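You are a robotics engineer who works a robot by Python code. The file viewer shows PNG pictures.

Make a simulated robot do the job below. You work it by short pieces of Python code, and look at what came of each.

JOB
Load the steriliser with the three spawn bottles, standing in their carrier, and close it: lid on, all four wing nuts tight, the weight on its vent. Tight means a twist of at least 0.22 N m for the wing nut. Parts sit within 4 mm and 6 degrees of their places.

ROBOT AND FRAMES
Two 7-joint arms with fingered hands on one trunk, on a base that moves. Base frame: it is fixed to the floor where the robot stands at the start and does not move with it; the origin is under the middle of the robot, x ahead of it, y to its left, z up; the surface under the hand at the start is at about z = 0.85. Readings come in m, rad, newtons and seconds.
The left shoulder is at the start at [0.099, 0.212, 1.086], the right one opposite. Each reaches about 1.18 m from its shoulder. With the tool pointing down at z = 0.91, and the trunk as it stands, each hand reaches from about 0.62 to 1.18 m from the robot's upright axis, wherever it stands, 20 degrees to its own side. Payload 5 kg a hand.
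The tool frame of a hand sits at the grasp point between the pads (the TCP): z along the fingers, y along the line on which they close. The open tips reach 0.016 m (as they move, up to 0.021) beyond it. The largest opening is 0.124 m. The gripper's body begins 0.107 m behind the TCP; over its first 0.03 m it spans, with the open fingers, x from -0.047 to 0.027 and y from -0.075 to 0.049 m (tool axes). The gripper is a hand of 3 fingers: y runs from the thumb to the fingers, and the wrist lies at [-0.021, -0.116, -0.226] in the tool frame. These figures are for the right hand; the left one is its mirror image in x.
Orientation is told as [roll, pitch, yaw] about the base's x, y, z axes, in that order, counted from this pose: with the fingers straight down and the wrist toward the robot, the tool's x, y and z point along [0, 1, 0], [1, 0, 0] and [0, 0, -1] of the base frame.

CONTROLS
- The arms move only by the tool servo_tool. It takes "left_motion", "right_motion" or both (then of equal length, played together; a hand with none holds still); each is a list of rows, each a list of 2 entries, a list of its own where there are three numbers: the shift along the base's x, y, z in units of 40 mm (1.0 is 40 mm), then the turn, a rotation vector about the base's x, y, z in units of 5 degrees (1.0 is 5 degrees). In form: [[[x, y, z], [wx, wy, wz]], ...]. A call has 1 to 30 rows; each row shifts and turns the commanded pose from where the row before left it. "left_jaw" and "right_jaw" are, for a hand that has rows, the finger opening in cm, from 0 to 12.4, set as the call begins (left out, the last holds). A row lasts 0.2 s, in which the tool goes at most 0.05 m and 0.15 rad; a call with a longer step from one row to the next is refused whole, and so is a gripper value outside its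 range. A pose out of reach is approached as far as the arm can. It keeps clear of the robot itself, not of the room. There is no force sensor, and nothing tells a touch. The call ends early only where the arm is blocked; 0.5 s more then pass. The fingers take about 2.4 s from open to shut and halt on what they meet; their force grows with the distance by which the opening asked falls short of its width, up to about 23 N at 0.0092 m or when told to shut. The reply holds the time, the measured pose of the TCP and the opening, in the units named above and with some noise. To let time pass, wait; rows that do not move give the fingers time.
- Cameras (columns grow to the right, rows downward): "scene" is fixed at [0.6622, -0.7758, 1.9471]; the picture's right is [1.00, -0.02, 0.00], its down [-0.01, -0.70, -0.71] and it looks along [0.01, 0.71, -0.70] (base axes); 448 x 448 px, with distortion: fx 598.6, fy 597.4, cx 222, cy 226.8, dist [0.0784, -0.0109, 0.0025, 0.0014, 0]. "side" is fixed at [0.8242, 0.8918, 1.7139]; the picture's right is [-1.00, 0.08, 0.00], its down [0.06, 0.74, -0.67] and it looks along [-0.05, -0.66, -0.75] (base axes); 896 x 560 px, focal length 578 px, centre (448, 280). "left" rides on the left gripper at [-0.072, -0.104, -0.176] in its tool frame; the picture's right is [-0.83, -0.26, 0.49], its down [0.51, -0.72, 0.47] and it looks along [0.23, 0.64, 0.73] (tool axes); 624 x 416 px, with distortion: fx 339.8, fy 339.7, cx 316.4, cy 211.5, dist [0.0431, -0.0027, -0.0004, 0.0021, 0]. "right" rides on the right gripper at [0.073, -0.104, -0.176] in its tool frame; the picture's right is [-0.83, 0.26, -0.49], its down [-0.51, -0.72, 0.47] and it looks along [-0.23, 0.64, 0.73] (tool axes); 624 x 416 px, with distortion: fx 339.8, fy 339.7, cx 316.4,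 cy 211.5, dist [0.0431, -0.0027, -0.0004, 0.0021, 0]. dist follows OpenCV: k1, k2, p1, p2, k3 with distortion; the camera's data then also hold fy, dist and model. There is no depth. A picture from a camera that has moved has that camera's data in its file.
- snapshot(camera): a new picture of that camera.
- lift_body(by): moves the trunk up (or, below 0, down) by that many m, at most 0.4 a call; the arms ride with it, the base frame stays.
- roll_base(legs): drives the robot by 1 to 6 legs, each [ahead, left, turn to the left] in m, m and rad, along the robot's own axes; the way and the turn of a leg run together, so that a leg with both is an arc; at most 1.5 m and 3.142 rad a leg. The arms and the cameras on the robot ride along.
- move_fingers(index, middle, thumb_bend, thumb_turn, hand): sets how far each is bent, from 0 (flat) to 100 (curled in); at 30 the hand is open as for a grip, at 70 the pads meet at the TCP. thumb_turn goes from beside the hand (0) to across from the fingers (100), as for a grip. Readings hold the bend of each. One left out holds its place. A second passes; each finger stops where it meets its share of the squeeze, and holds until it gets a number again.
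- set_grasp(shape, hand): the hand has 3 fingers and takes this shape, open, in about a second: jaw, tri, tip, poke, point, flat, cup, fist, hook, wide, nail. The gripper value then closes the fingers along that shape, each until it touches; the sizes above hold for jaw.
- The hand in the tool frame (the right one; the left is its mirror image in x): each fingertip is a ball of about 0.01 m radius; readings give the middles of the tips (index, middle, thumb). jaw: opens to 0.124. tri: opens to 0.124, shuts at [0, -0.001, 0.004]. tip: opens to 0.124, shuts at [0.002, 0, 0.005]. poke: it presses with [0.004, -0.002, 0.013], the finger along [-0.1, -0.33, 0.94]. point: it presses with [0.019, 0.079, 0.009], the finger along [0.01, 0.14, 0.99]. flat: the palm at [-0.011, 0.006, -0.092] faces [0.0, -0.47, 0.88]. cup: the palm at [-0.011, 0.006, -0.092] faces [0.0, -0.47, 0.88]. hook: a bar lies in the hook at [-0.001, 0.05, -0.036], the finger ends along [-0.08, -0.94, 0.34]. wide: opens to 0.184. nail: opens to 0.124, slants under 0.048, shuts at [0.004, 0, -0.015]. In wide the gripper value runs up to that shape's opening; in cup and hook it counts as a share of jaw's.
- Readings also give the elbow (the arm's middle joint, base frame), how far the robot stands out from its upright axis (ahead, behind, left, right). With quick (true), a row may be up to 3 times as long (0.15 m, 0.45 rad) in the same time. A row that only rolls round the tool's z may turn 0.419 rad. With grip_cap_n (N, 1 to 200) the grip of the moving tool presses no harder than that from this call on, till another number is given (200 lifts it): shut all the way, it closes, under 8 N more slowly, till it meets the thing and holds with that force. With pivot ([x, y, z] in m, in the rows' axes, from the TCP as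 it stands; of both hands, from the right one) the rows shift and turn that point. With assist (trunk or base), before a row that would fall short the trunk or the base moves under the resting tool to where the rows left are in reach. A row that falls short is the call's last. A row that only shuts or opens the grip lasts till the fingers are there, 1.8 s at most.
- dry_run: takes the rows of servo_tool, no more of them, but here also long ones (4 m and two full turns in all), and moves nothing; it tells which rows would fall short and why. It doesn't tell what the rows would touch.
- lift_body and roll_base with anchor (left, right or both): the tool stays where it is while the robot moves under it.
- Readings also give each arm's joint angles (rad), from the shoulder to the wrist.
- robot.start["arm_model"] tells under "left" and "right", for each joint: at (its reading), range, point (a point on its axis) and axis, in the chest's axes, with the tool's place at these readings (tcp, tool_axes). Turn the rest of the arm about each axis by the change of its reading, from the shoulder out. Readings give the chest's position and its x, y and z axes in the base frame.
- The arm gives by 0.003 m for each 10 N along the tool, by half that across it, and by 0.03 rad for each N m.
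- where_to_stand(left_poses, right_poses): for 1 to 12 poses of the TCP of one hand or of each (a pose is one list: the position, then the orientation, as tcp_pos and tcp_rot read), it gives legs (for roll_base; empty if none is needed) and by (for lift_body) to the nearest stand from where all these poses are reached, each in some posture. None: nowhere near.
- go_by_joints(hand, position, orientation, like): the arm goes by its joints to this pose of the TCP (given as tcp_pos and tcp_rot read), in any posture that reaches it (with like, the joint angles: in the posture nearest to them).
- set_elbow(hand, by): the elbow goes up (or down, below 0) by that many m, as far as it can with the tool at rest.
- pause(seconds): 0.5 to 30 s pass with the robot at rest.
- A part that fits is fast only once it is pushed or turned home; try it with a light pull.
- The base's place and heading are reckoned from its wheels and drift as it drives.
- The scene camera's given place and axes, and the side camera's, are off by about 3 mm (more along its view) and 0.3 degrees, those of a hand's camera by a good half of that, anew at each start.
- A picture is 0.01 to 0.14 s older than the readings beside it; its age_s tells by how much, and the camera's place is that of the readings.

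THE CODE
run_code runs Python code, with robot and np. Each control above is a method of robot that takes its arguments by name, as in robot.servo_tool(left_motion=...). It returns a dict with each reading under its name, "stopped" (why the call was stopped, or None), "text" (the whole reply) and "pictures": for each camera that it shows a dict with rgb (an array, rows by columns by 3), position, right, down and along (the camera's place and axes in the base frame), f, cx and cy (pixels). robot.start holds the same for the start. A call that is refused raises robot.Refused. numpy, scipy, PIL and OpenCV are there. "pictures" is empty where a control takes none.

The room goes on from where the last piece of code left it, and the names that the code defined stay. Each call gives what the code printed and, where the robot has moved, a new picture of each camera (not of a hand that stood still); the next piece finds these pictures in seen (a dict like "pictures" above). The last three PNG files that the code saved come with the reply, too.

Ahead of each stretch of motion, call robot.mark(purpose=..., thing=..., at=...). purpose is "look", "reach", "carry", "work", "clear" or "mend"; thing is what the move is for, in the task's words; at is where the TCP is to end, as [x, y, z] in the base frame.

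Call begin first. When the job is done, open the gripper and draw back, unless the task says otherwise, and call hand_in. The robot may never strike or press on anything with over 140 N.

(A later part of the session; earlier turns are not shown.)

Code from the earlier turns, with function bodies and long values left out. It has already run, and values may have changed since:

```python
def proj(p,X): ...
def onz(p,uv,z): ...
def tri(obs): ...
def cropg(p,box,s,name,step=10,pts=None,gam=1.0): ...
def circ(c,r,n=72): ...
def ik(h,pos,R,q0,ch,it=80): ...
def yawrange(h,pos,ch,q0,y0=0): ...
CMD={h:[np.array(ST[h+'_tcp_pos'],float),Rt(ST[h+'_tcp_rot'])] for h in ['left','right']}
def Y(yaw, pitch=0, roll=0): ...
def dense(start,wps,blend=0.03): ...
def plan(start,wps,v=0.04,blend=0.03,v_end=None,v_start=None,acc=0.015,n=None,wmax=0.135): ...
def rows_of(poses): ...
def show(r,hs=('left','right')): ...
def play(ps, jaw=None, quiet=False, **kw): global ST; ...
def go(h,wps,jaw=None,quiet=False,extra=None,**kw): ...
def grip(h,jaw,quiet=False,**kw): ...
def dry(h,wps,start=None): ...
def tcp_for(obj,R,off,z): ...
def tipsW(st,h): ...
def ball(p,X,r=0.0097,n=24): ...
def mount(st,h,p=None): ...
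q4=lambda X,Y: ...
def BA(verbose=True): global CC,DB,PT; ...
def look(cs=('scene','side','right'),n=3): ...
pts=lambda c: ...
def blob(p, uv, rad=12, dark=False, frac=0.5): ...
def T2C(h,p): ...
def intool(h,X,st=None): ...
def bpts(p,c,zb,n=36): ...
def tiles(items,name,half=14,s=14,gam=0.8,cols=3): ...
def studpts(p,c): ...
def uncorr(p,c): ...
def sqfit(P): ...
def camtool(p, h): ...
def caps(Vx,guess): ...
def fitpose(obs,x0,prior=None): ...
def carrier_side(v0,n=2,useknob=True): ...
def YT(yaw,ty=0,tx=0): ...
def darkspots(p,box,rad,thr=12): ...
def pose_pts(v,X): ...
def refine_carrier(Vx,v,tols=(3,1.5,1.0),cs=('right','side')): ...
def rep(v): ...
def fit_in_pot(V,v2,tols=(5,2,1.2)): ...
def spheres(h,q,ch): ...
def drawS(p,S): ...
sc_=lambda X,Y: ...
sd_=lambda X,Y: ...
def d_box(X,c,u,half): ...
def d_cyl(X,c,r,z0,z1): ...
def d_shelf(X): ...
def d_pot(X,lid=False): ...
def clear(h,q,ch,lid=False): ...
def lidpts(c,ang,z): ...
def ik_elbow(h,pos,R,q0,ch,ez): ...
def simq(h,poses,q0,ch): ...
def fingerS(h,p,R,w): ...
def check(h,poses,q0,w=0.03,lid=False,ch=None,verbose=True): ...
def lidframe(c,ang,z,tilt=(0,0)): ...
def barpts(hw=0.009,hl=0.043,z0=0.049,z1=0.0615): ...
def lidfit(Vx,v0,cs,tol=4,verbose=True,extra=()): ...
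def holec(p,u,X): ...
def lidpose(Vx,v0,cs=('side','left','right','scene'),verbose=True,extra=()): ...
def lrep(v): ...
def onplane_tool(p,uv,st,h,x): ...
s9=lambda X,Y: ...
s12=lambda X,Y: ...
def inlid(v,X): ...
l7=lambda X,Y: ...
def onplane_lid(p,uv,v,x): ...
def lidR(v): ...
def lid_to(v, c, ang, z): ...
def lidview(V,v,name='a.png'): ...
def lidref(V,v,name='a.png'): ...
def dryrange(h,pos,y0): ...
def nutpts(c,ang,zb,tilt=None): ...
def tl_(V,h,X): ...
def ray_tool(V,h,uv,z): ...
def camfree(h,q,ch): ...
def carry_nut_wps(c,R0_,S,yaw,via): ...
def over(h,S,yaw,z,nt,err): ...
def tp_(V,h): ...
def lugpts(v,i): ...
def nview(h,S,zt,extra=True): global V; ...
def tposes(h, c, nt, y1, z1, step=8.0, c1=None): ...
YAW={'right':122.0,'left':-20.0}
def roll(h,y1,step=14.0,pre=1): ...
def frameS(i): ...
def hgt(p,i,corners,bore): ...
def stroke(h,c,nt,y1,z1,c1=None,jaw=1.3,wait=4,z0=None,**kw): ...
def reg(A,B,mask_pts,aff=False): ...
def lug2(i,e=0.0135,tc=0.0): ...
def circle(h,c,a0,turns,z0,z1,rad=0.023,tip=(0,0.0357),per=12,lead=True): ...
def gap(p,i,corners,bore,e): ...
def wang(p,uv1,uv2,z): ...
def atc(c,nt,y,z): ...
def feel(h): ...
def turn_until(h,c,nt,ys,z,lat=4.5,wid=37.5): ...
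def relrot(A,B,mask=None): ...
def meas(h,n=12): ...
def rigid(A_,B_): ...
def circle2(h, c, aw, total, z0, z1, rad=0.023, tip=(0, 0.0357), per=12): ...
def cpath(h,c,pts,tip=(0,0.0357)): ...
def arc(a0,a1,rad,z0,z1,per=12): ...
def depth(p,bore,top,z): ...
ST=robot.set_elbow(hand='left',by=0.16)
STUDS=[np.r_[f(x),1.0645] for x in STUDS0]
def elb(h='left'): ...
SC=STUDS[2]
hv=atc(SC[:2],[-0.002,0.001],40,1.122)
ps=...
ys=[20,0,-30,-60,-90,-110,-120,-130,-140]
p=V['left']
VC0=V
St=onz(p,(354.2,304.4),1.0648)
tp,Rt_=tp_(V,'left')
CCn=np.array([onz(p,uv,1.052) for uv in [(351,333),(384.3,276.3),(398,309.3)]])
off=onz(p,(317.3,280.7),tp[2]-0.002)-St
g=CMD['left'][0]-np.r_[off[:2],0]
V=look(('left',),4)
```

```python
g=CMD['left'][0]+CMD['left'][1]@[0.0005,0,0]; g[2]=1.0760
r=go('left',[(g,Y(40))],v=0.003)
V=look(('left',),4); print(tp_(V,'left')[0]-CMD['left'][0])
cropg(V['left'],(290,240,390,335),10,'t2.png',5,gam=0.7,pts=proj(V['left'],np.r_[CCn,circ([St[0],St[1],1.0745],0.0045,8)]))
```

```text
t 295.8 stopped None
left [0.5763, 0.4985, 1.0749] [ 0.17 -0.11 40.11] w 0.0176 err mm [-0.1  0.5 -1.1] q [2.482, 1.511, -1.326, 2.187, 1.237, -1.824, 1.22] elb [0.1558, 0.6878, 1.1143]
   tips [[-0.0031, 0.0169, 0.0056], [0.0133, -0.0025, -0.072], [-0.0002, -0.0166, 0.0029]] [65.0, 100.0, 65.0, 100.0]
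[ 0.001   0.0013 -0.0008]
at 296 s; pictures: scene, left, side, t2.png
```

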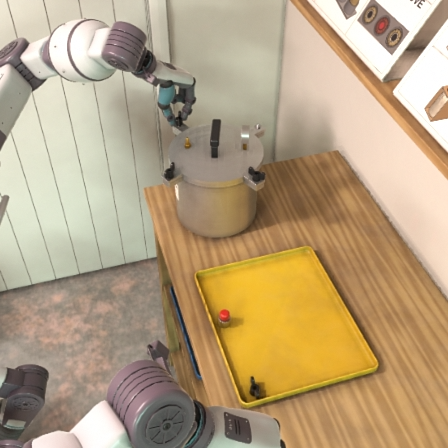

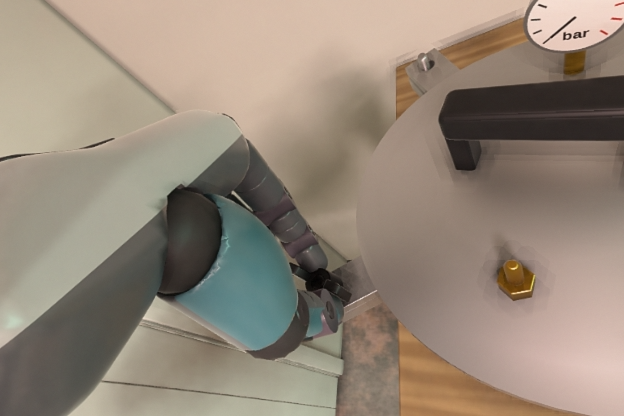

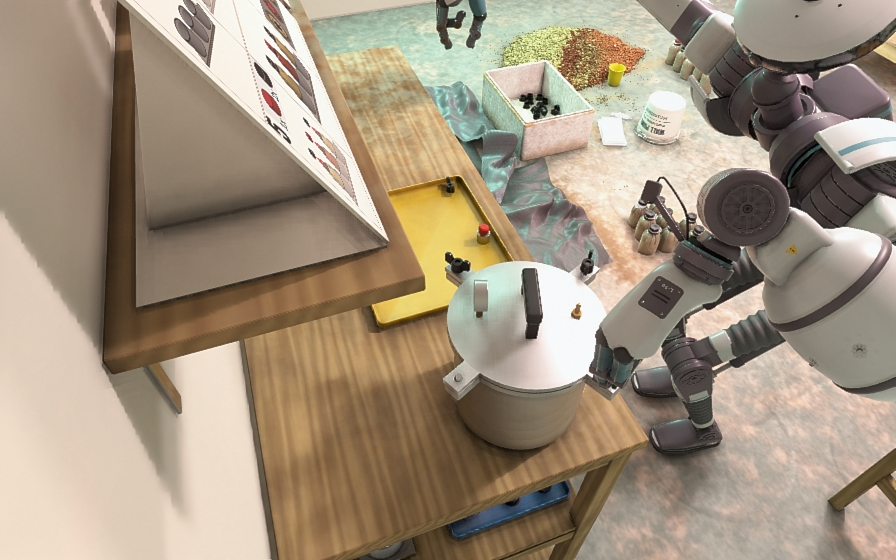

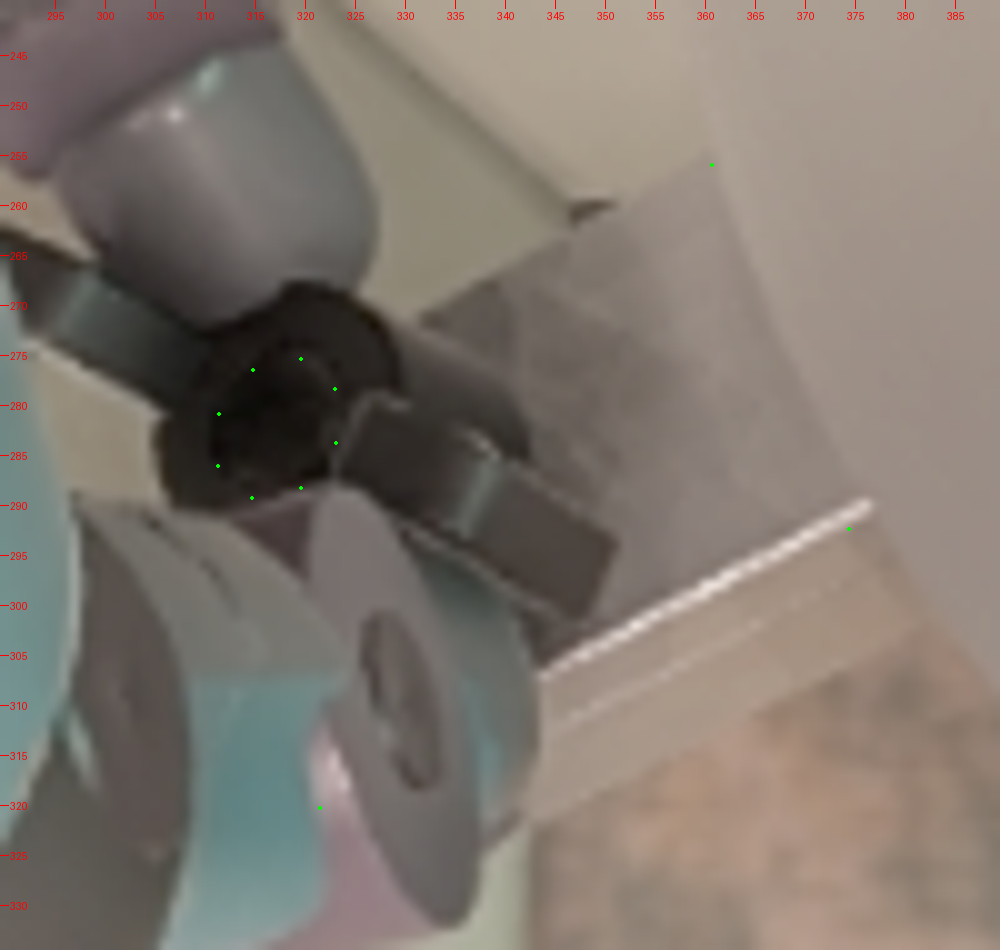

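```python
robot.mark(purpose='work',thing='wing nut',at=[0.578,0.497,1.074])
print(ray_tool(V,'left',(316.8,281),0.001))
ntC=np.array([-0.0011,0.0003]); cC=CMD['left'][0][:2]+(Y(40)@[-0.0019,0.0002,0])[:2]; print(cC,cC-SC[:2])
p0=CMD['left'][0].copy(); keep=CMD['left']; CMD['left']=[p0-[0,0,0.0015],Y(40)]
ps=tposes('left',cC,ntC,-122,1.0740,step=8.3); CMD['left']=keep
q=check('left',ps,np.array(ST['left_joint angles']),w=None,lid=True)
r=play({'left':[tuple(keep)]+ps}); elb()
V=look(('left','side'),4); print(tp_(V,'left')[0]-CMD['left'][0], feel('left'))
cropg(V['left'],(275,235,375,330),10,'t2.png',5,gam=0.6,pts=proj(V['left'],np.r_[CCn,circ([St[0],St[1],1.074],0.0045,8)]))
tiles([(V['side'],STUDS[i],proj(V['side'],lug2(i))) for i in (1,2,3)],'t1.png',half=14,s=14,cols=3)
```

```text
[-0.002   0.0003  0.001 ]
[0.5777 0.4967] [-0.0007 -0.001 ]
ok True pot (np.float64(0.06), 'hand17') shelf (np.float64(0.122), 'wrist21') end q [ 2.6   1.3  -1.62  1.56  2.37 -2.01 -1.58] elbow [0.2493 0.6631 1.1488] rows 21
t 300.8 stopped None
left [0.5781, 0.4959, 1.0723] [  -0.06    0.11 -122.15] w 0.0164 err mm [-0.7 -0.4 -1.7] q [2.59, 1.3, -1.6, 1.564, 2.368, -2.012, -1.578] elb [0.2494, 0.6601, 1.1451]
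   tips [[-0.003, 0.0145, 0.0044], [0.013, -0.0031, -0.0718], [-0.0008, -0.0184, 0.0041]] [67.0, 100.0, 66.0, 100.0]
arm-pot (np.float64(0.13), 'fore') arm-shelf (np.float64(0.121), 'wrist')
[-0.0002 -0.0012 -0.0005] (np.float64(-2.2), np.float64(32.9), np.float64(-0.154601921891512))
at 301 s; pictures: scene, left, side, t2.png, t1.png
```

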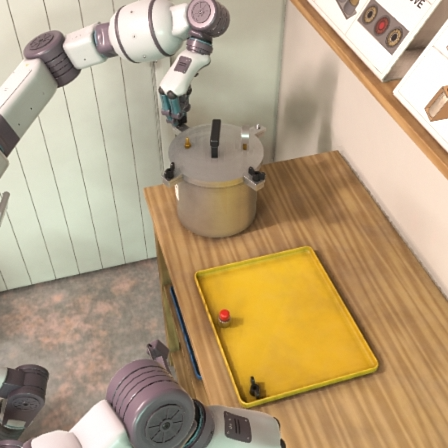

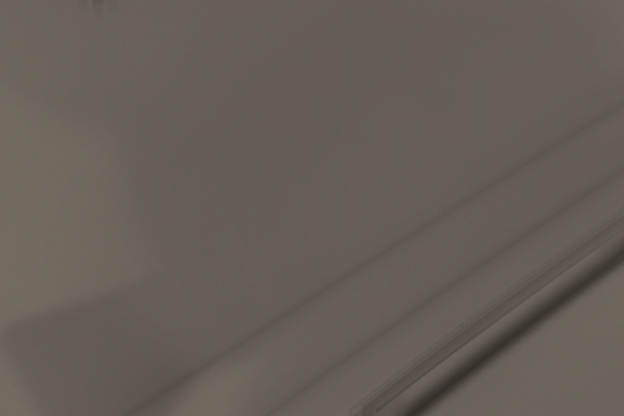

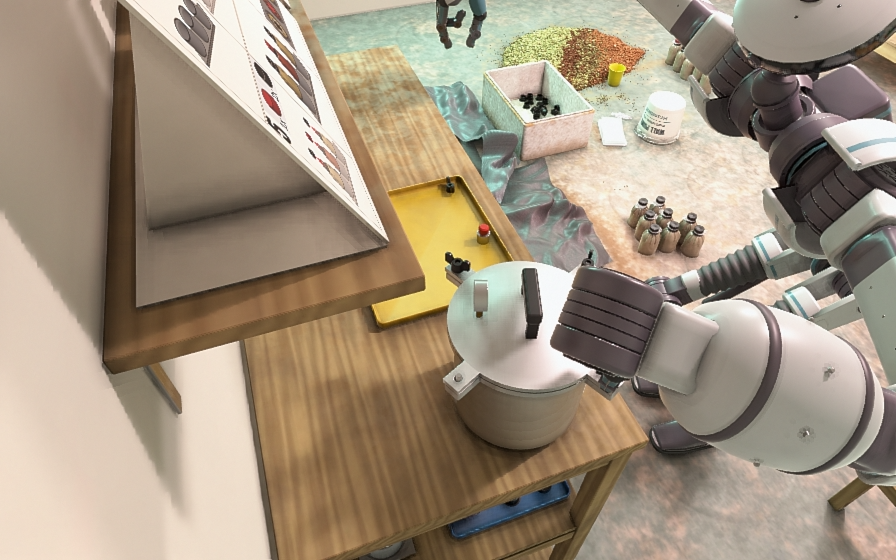

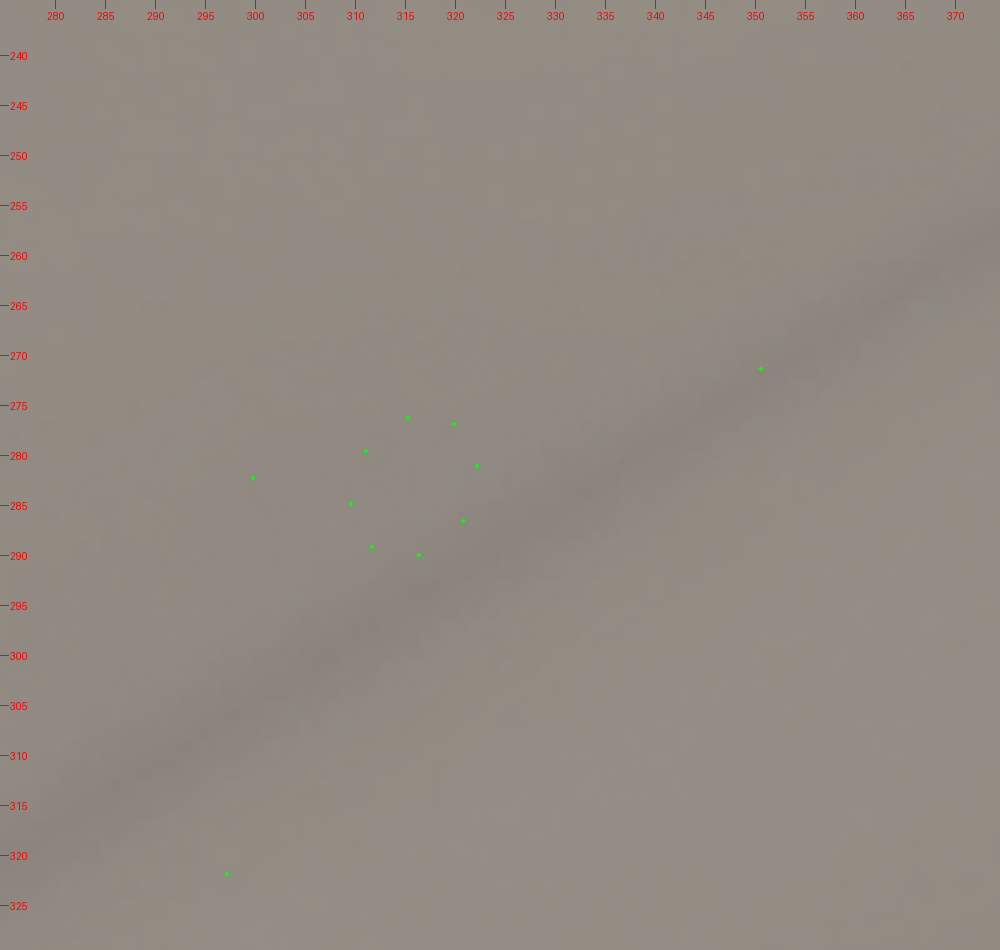

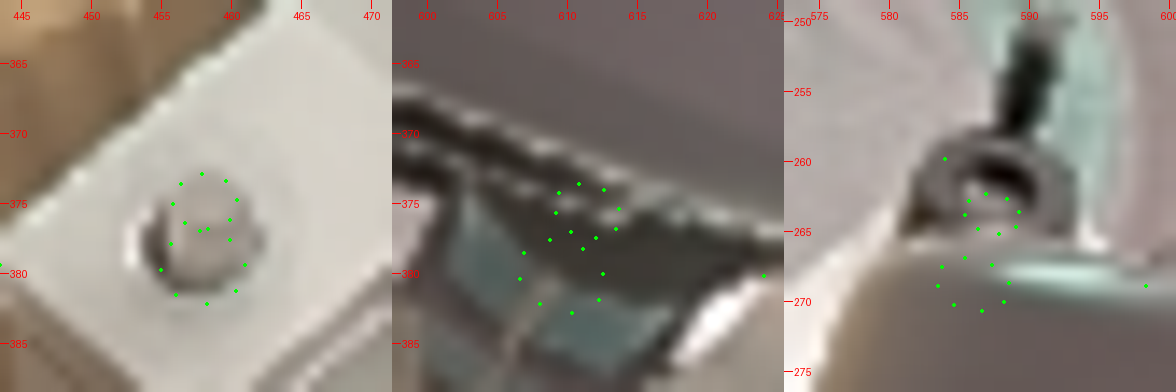

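```python
r=play({'left':roll('left',10,step=13)},{'left':5.2}); elb()
Vb=look(('left',),4); print(tp_(Vb,'left')[0]-CMD['left'][0])
cropg(Vb['left'],(275,235,375,330),10,'t2.png',5,gam=0.6,pts=proj(Vb['left'],np.r_[CCn,circ([St[0],St[1],1.0745],0.0045,8)]))
```

```text
t 305.0 stopped None
left [0.5796, 0.4949, 1.074] [-0.34  0.   10.31] w 0.0524 err mm [ 0.8 -1.4  0. ] q [2.519, 1.602, -1.36, 2.133, 1.433, -1.522, 0.688] elb [0.1149, 0.6934, 1.0988]
   tips [[0.0003, 0.0357, 0.005], [0.0127, -0.0035, -0.0566], [-0.0007, -0.0367, 0.0026]] [53.0, 93.0, 54.0, 100.0]
arm-pot (np.float64(0.185), 'fore') arm-shelf (np.float64(0.27), 'hand')
[ 0.0012  0.0001 -0.0002]
at 305 s; pictures: scene, left, side, t2.png
```

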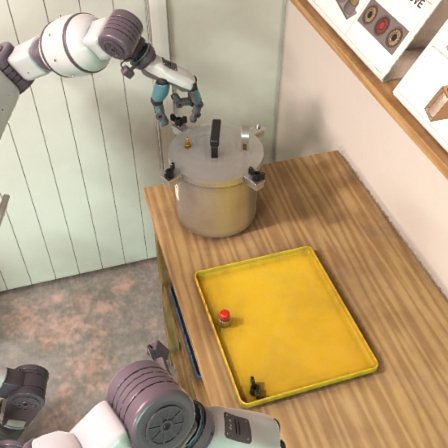

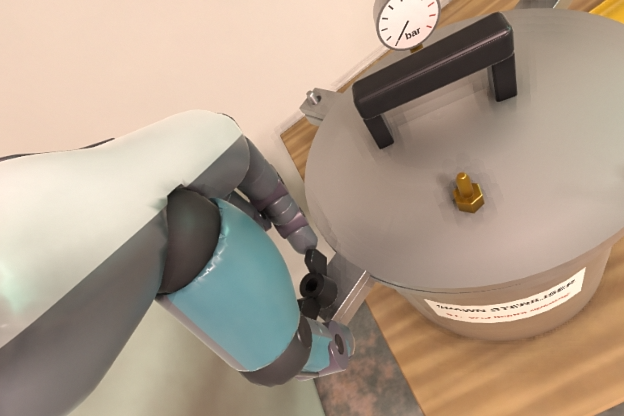

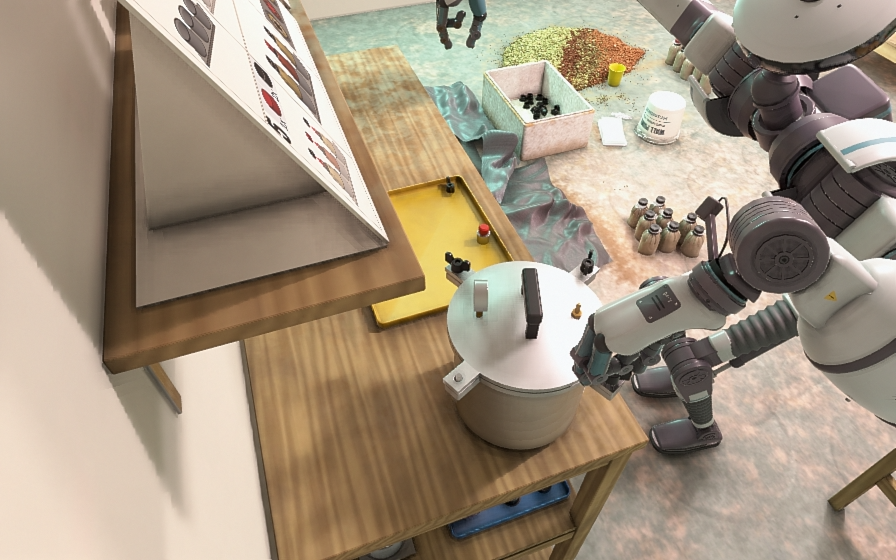

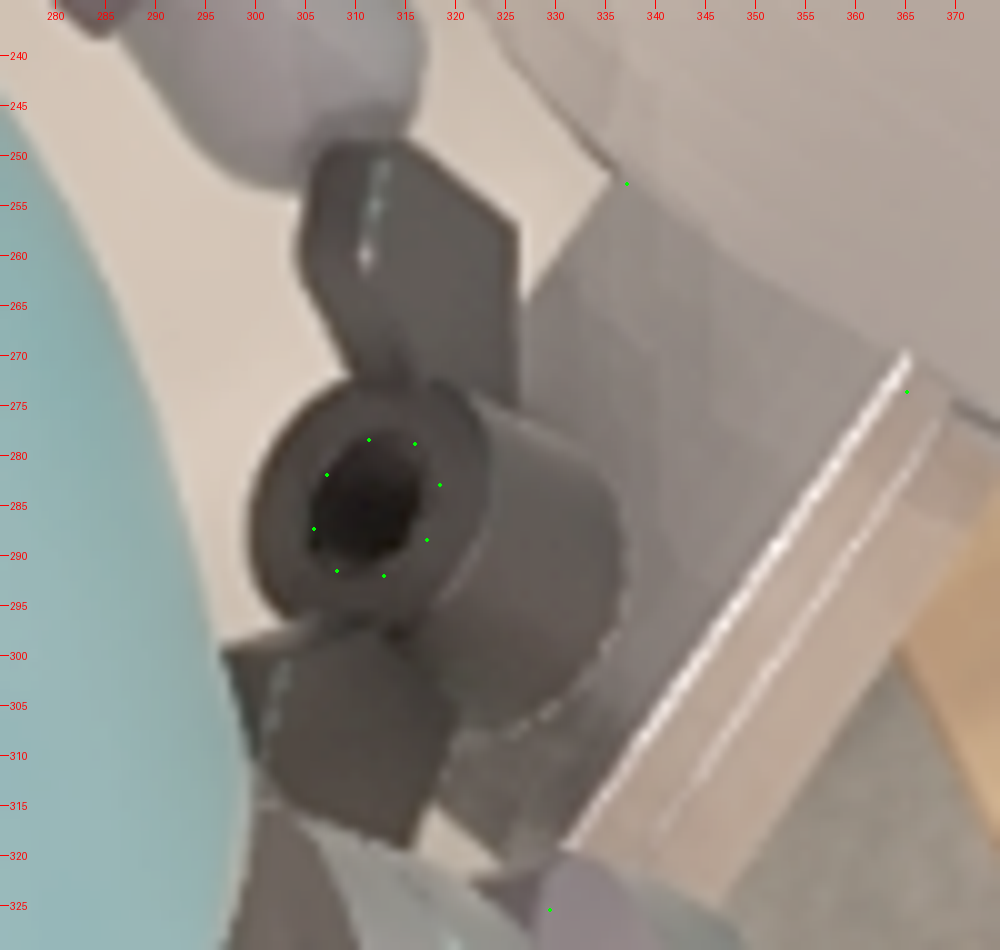

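```python
aw=wang(Vb['left'],(310.5,248.8),(298.5,311),1.083); print(aw)
aw2=wang(Vb['left'],(326,257),(315.3,319.3),1.067); print(aw2)
nt=ray_tool(Vb,'left',(311,284.8),-0.0003); cN=(CMD['left'][0]+CMD['left'][1]@np.r_[nt[:2],0])[:2]; print(nt,cN,cC)
```

```text
(np.float64(-18.583445175525096), np.float64(0.038626985901333136))
(np.float64(-18.836085661237792), np.float64(0.04018643583268586))
[ 0.0019 -0.0008 -0.0003] [0.5777 0.4981] [0.5777 0.4967]
at 305 s; pictures: none, as the robot has not moved
```

```python
cN=np.array([0.5777,0.4976])
path=[(22,0.034,1.077),(34,0.029,1.0795),(34,0.0245,1.0798)]+arc(34,-1004+25,0.023,1.0798,1.0768)
ps=cpath('left',cN,path); print(len(ps))
q=check('left',ps,np.array(ST['left_joint angles']),w=None,lid=True)
r=play({'left':ps[:21]},quiet=True); print(ST['left_fingertips'][0])
s=look(('side',),2)['side']; d1=reg(V['side'],s,[(445,365),(475,365),(475,392),(445,392)])[0]; print('pot shift px',d1)
if np.linalg.norm(d1)<1.2:
    r=play({'left':ps[20:]})
s0=V['side']; V=look(('left','side'),4); print('pot shift px',reg(s0,V['side'],[(445,365),(475,365),(475,392),(445,392)])[0])
uv=proj(V['left'],[St[0],St[1],1.07])[0].astype(int)
cropg(V['left'],(uv[0]-45,uv[1]-45,uv[0]+50,uv[1]+45),10,'t2.png',5,gam=0.5,pts=proj(V['left'],np.r_[CCn,circ([St[0],St[1],1.071],0.0045,8)]))
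```

```text
39
ok True pot (np.float64(0.061), 'hand0') shelf (np.float64(0.271), 'hand0') end q [ 2.55  1.69 -1.34  2.18  1.47 -1.55  0.63] elbow [0.0757 0.6903 1.0862] rows 38
[0.0003, 0.0357, 0.005]
pot shift px [-0.0261  0.0182]
t 313.5 stopped None
left [0.5399, 0.514, 1.0759] [-0.23 -0.06  9.97] w 0.0504 err mm [ 1.7  0.  -0.9] q [2.477, 1.686, -1.253, 2.171, 1.484, -1.552, 0.637] elb [0.0778, 0.6918, 1.0825]
   tips [[0.0005, 0.0356, 0.0066], [0.0127, -0.0035, -0.0566], [-0.0007, -0.0367, 0.0026]] [52.0, 93.0, 53.0, 100.0]
pot shift px [-0.0272  0.0161]
at 313 s; pictures: scene, left, side, t2.png
```

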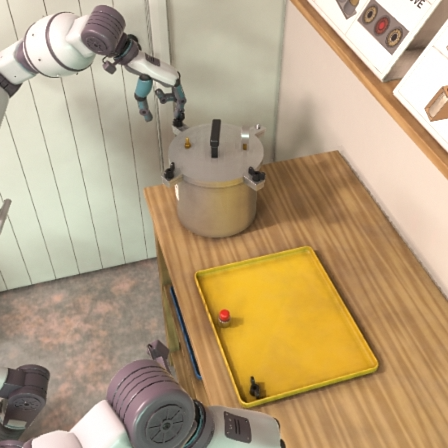

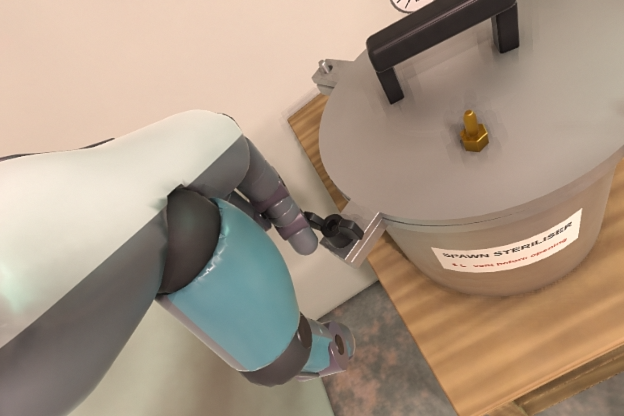

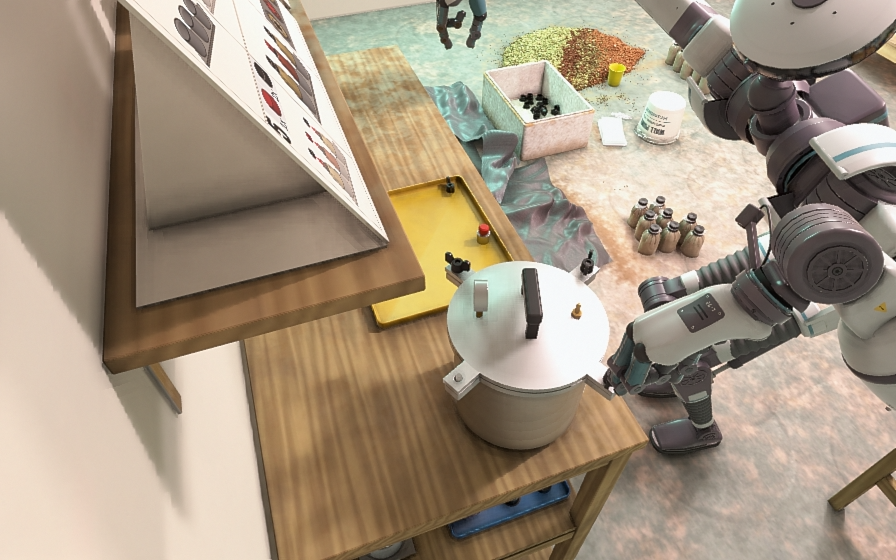

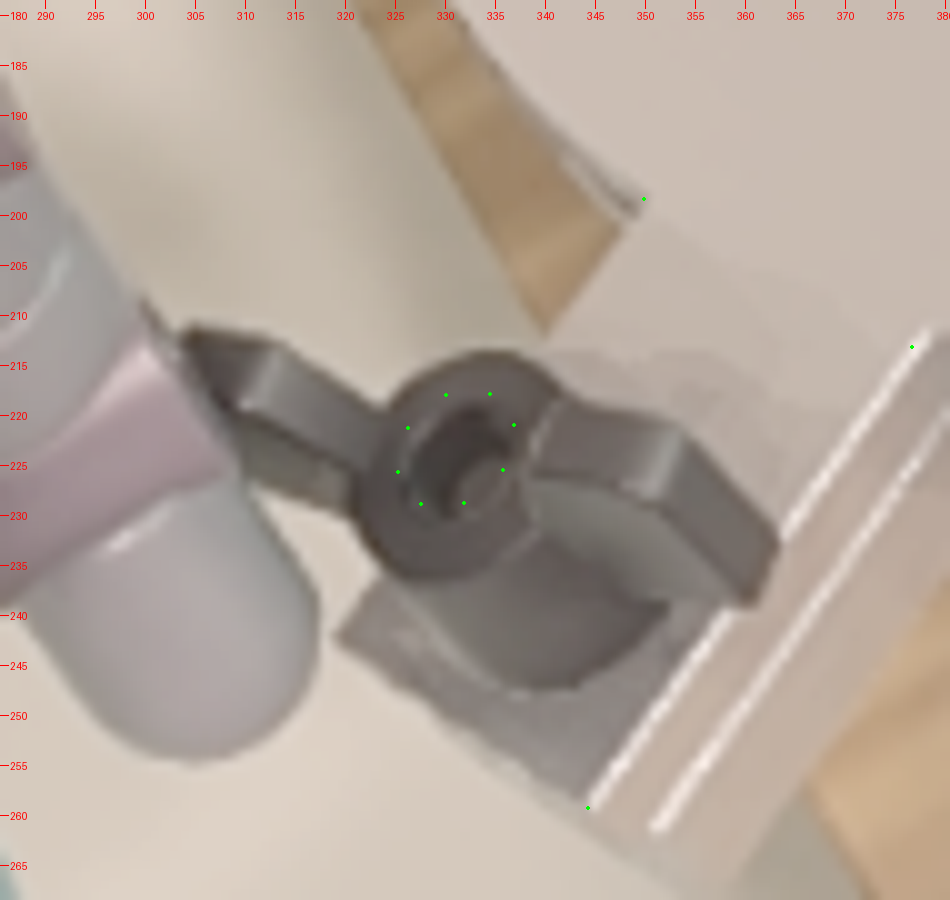

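```python
aw=wang(V['left'],(304,214),(351.5,224.5),1.0795); print(aw, depth(V['left'],(331.4,225.2),(335.2,228.3),1.070))
y0=round(aw[0]%180)+37; print(y0)
cC=np.array([0.5777,0.4973]); ntC=np.array([-0.001,0.0002])
# swing about the fingertip
p0=CMD['left'][0]; tip0=p0[:2]+(Y(10)@[0,0.0357,0])[:2]; end=atc(cC,ntC,y0,1.0712); tip1=end[0][:2]+(Y(y0)@[0,0.0357,0])[:2]
n=int(np.ceil((y0-10)/8.3))+1; w=np.ones(n); w[0]=w[-1]=0.5; t=np.r_[0,np.cumsum(w)/w.sum()]
ps=[(np.r_[tip0+(tip1-tip0)*min(1,2*x)-(Y(10+(y0-10)*x)@[0,0.0357,0])[:2],p0[2]+(1.0712-p0[2])*x],Y(10+(y0-10)*x)) for x in t]
q=check('left',ps,np.array(ST['left_joint angles']),w=None,lid=True)
print(robot.dry_run(left_motion=rows_of(ps))['text'])
```

```text
(np.float64(54.47939246639287), np.float64(0.039721691873327414)) (np.float64(5.282464915287408), np.float64(0.4094788862359836))
91
ok False pot (np.float64(0.028), 'hand11') shelf (np.float64(0.223), 'hand11') end q [ 2.97  1.33 -1.98  2.06  1.33 -2.01  2.08] elbow [0.2158 0.6688 1.1651] rows 11
every row is in reach
left fingertips at the last pose, as now bent (base frame): [[0.576, 0.533, 1.064], [0.564, 0.493, 1.127], [0.578, 0.46, 1.067]]
at 313 s; pictures: scene, side
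```

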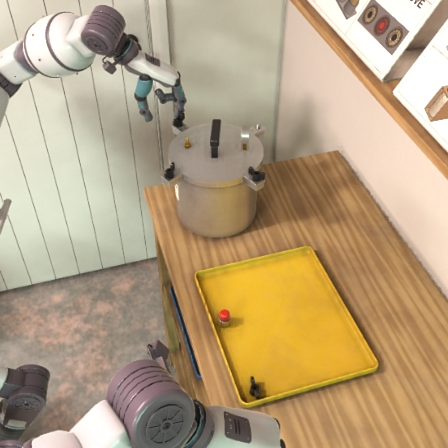

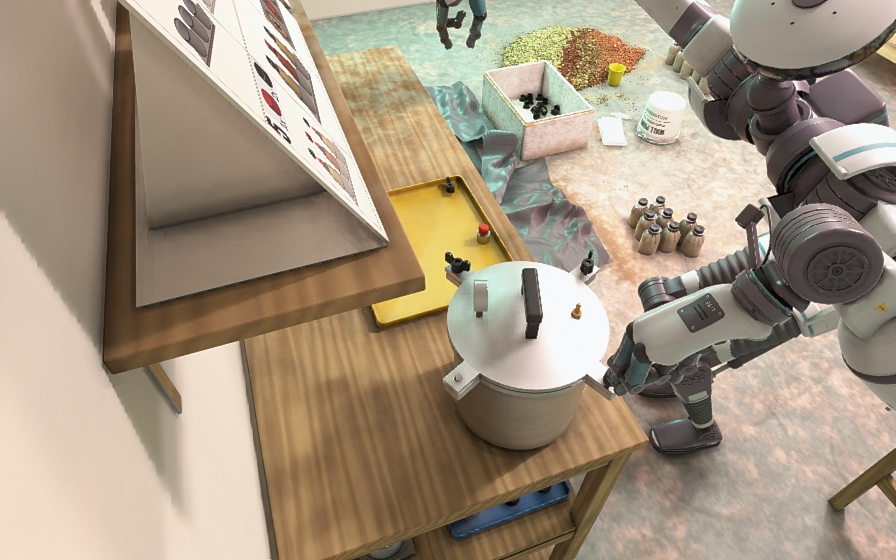

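```python
r=play({'left':ps},quiet=True); YAW['left']=y0
Vb=look(('left',),3)
cropg(Vb['left'],(275,235,365,325),9,'t0.png',5,gam=0.5,pts=[(316,281.5)]); show(r,['left']); elb()
```

```text
t 318.8 stopped None
left [0.5772, 0.4962, 1.0691] [-0.29 -0.29 90.93] w 0.053 err mm [ 0.5 -0.9 -2.1] q [0.539, 2.271, 0.215, 2.068, 1.679, -1.672, 2.159] elb [0.1652, 0.5705, 1.3847]
   tips [[-0.0001, 0.0347, 0.005], [0.0127, -0.0035, -0.0566], [-0.0007, -0.0367, 0.0026]] [53.0, 93.0, 52.0, 100.0]
arm-pot (np.float64(0.14), 'wrist') arm-shelf (np.float64(0.223), 'hand')
at 319 s; pictures: scene, left, side, t0.png
```

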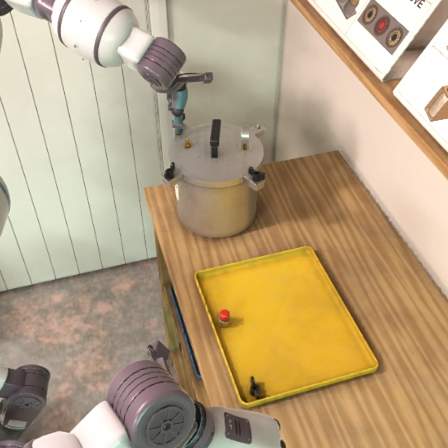

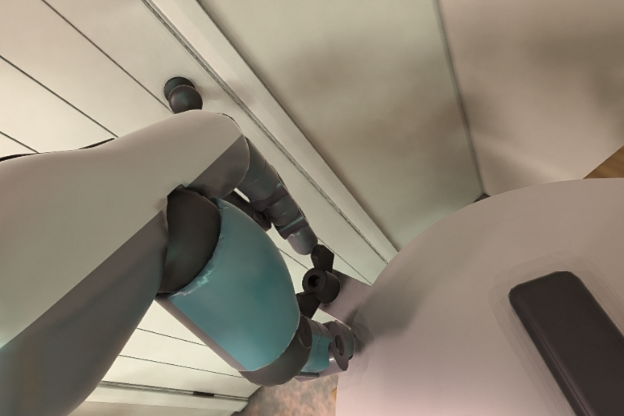

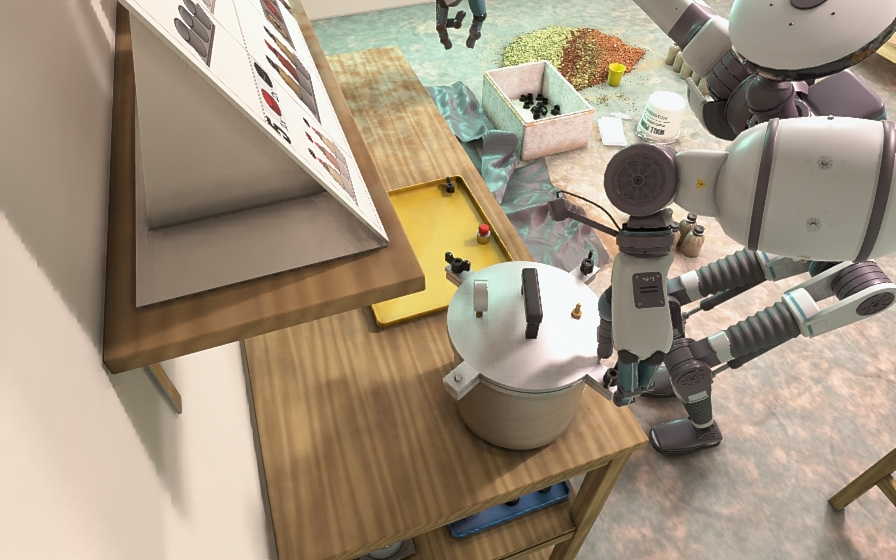

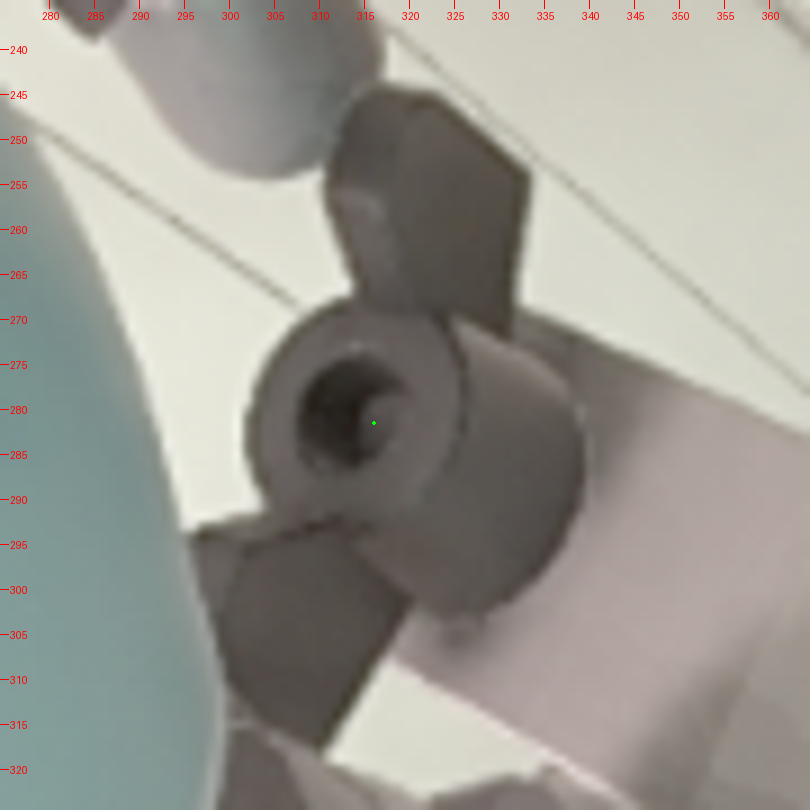

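```python
keepY=YAW['left']; tp=tposes('left',cC,ntC,-95,1.0715,step=8.3); YAW['left']=keepY
t=robot.dry_run(left_motion=rows_of(tp))['text']; print(t)
if t.startswith('every'):
    r=stroke('left',cC,ntC,-89,1.0712,jaw=1.0,wait=4,grip_cap_n=14); print(feel('left')); elb()
    V=look(('left','side'),3); print('pot shift px',reg(s0,V['side'],[(445,365),(475,365),(475,392),(445,392)])[0])
    cropg(V['left'],(275,235,365,325),9,'t2.png',5,gam=0.5,pts=[(316,281.5)])
```

```text
every row is in reach
left fingertips at the last pose, as now bent (base frame): [[0.576, 0.462, 1.065], [0.592, 0.5, 1.127], [0.582, 0.534, 1.067]]
t 325.5 stopped None
left [0.5799, 0.4968, 1.0706] [  0.06   0.   -88.87] w 0.0172 err mm [ 1.2 -0.7 -0.6] q [1.684, 1.288, -0.421, 1.658, 2.128, -1.93, -0.963] elb [0.2442, 0.6665, 1.0322]
   tips [[-0.003, 0.016, 0.0049], [0.0119, -0.0028, -0.0707], [-0.0003, -0.018, 0.0033]] [66.0, 100.0, 64.0, 100.0]
(np.float64(-2.7), np.float64(34.0), np.float64(0.1342459752093248))
arm-pot (np.float64(0.125), 'fore') arm-shelf (np.float64(0.18), 'wrist')
pot shift px [-0.0378  0.0141]
at 325 s; pictures: scene, left, side, t2.png
```

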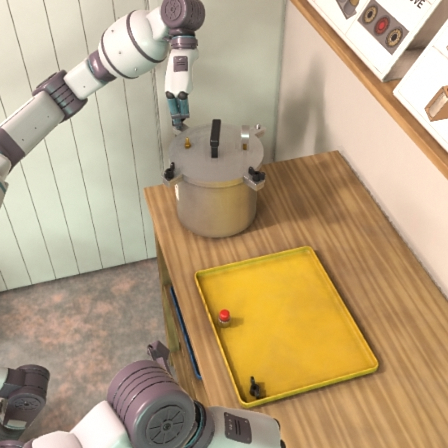

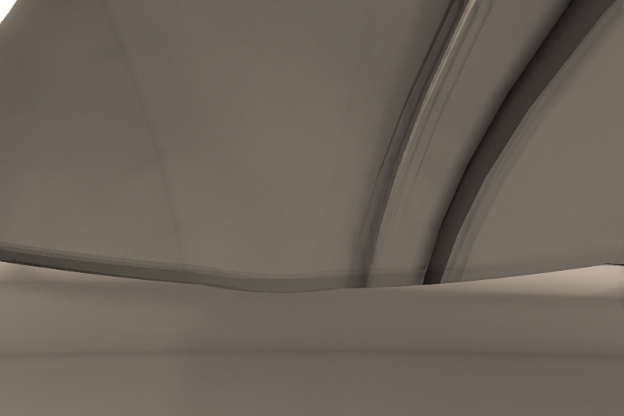

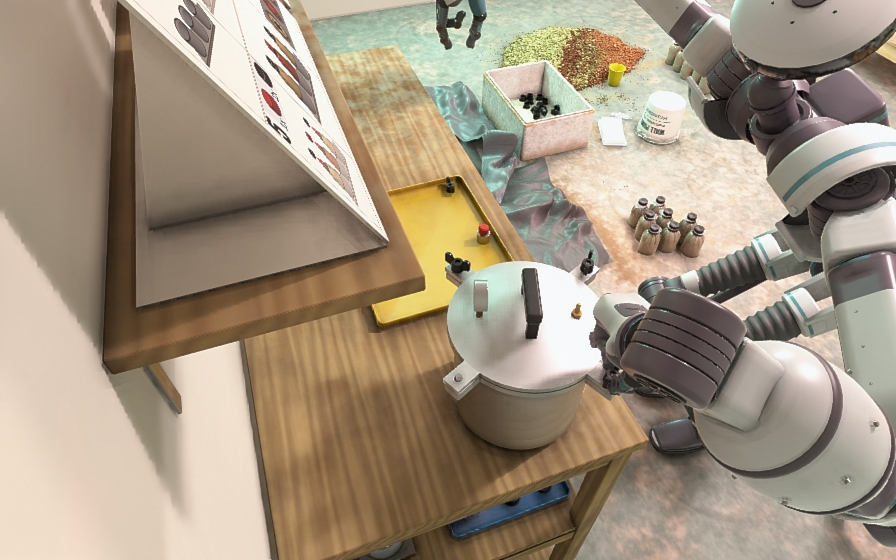

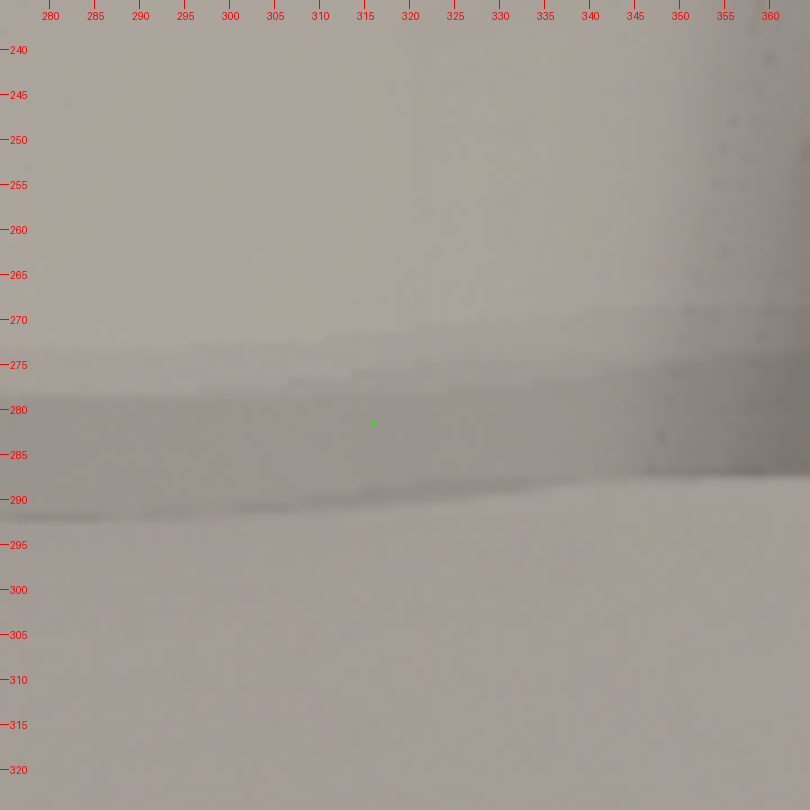

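```python
def turn_untilL(h,c,nt,ys,z,lat=4.0):
    for y in ys:
        r=play({h:tposes(h,c,nt,y,z,step=8.3)},quiet=True); f=feel(h)
        print('yaw',y,'lat %.1f span %.1f yawerr %.2f'%f,ST[h+'_fingertips'][0],ST[h+'_fingertips'][2],np.round((np.array(ST[h+'_tcp_pos'])-CMD[h][0])*1e3,1),r['stopped'])
        if f[0]>lat or f[1]>37.5 or f[2]>0.6 or r['stopped']: return True
    return False
r=play({'left':roll('left',93)},{'left':5.0}); elb()
Vb=look(('left',),3)
cropg(Vb['left'],(275,235,365,325),9,'t0.png',5,gam=0.5,pts=[(316,281.5)])
if not r['stopped']:
    r=stroke('left',cC,ntC,20,1.0712,jaw=1.0,wait=4,quiet=True); f=feel('left'); print(f)
    if f[0]<4 and f[2]<0.6: print(turn_untilL('left',cC,ntC,[-35,-85],1.071))
s=look(('side',),2)['side']; print('pot shift px',reg(s0,s,[(445,365),(475,365),(475,392),(445,392)])[0])
```

```text
t 330.6 stopped None
left [0.5796, 0.4964, 1.0703] [-0.34  0.17 92.99] w 0.0496 err mm [ 0.9 -1.1 -0.9] q [0.531, 2.313, 0.187, 2.056, 1.717, -1.639, 2.185] elb [0.1712, 0.5612, 1.4009]
   tips [[-0.0003, 0.0334, 0.0058], [0.0134, -0.0051, -0.0573], [0.0001, -0.0359, 0.0025]] [53.0, 93.0, 54.0, 100.0]
arm-pot (np.float64(0.14), 'wrist') arm-shelf (np.float64(0.218), 'hand')
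(np.float64(-3.4), np.float64(35.8), np.float64(-0.23295606798659918))
yaw -35 lat 6.2 span 32.4 yawerr 1.02 [-0.0024, 0.016, 0.0046] [-0.0086, -0.0164, 0.0032] [ 0.7  3.3 -1.6] None
True
pot shift px [6.2302 0.711 ]
at 336 s; pictures: scene, left, side, t0.png
```

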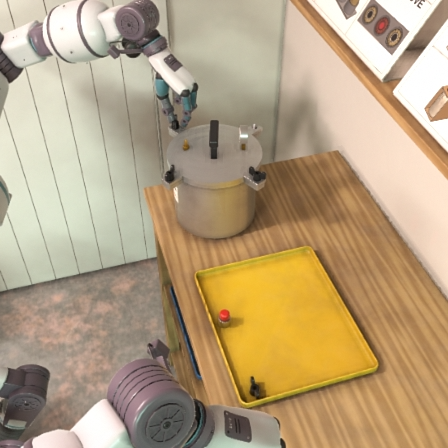

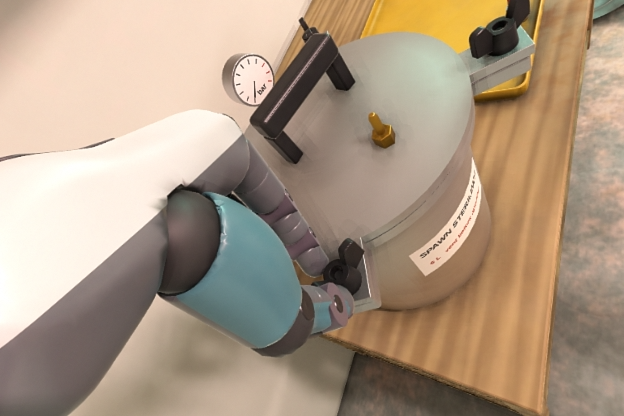

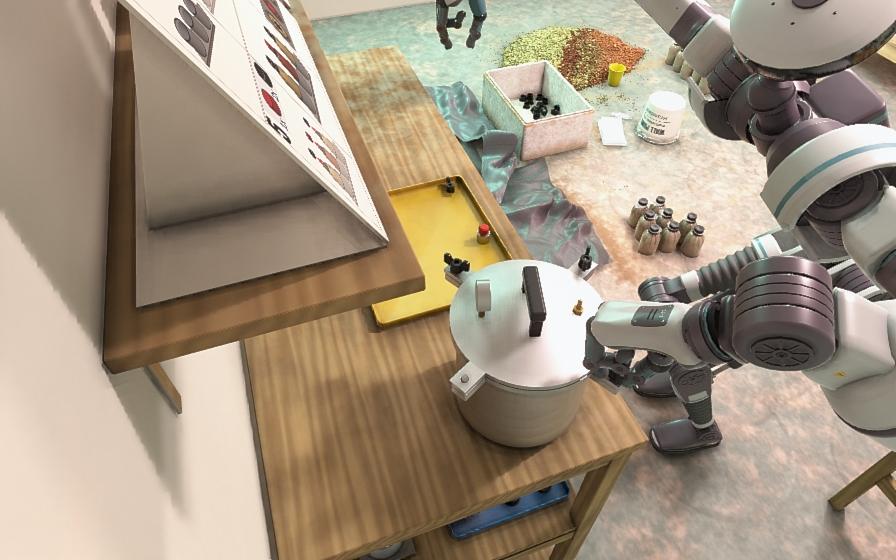

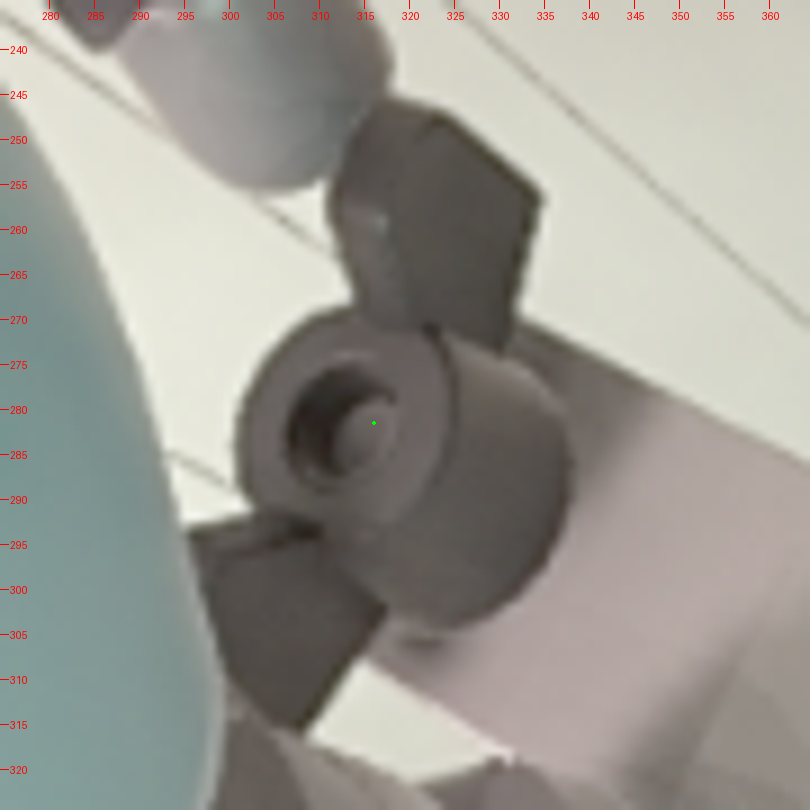

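```python
V=look(('left','side','scene'),4)
cropg(V['left'],(280,220,390,335),9,'t2.png',5,gam=0.45)
tiles([(V['side'],(605,372)),(V['scene'],(177,125)),(V['side'],(465,379))],'t1.png',half=22,s=11,cols=3,gam=0.6)
show(ST,['left']); print(tp_(V,'left')[0]-CMD['left'][0])
print('depth before',depth(Vb['left'],(312.6,282),(315.3,283.7),1.069), wang(Vb['left'],(335,256.5),(307.5,316),1.0615))
```

```text
t 335.9 stopped None
left [0.5788, 0.5015, 1.0694] [  0.69  -0.46 -33.98] w 0.0141 err mm [ 0.7  3.3 -1.6] q [1.389, 1.7, -0.339, 1.939, 1.965, -1.283, -0.25] elb [0.0916, 0.689, 1.1362]
   tips [[-0.0024, 0.016, 0.0046], [0.013, -0.0028, -0.0713], [-0.0086, -0.0164, 0.0032]] [64.0, 100.0, 65.0, 99.0]
[ 0.0024  0.0039 -0.0023]
depth before (np.float64(3.4016838774226823), np.float64(0.045065280041268606)) (np.float64(45.86595102884576), np.float64(0.04102325283190134))
at 336 s; pictures: t2.png, t1.png
```

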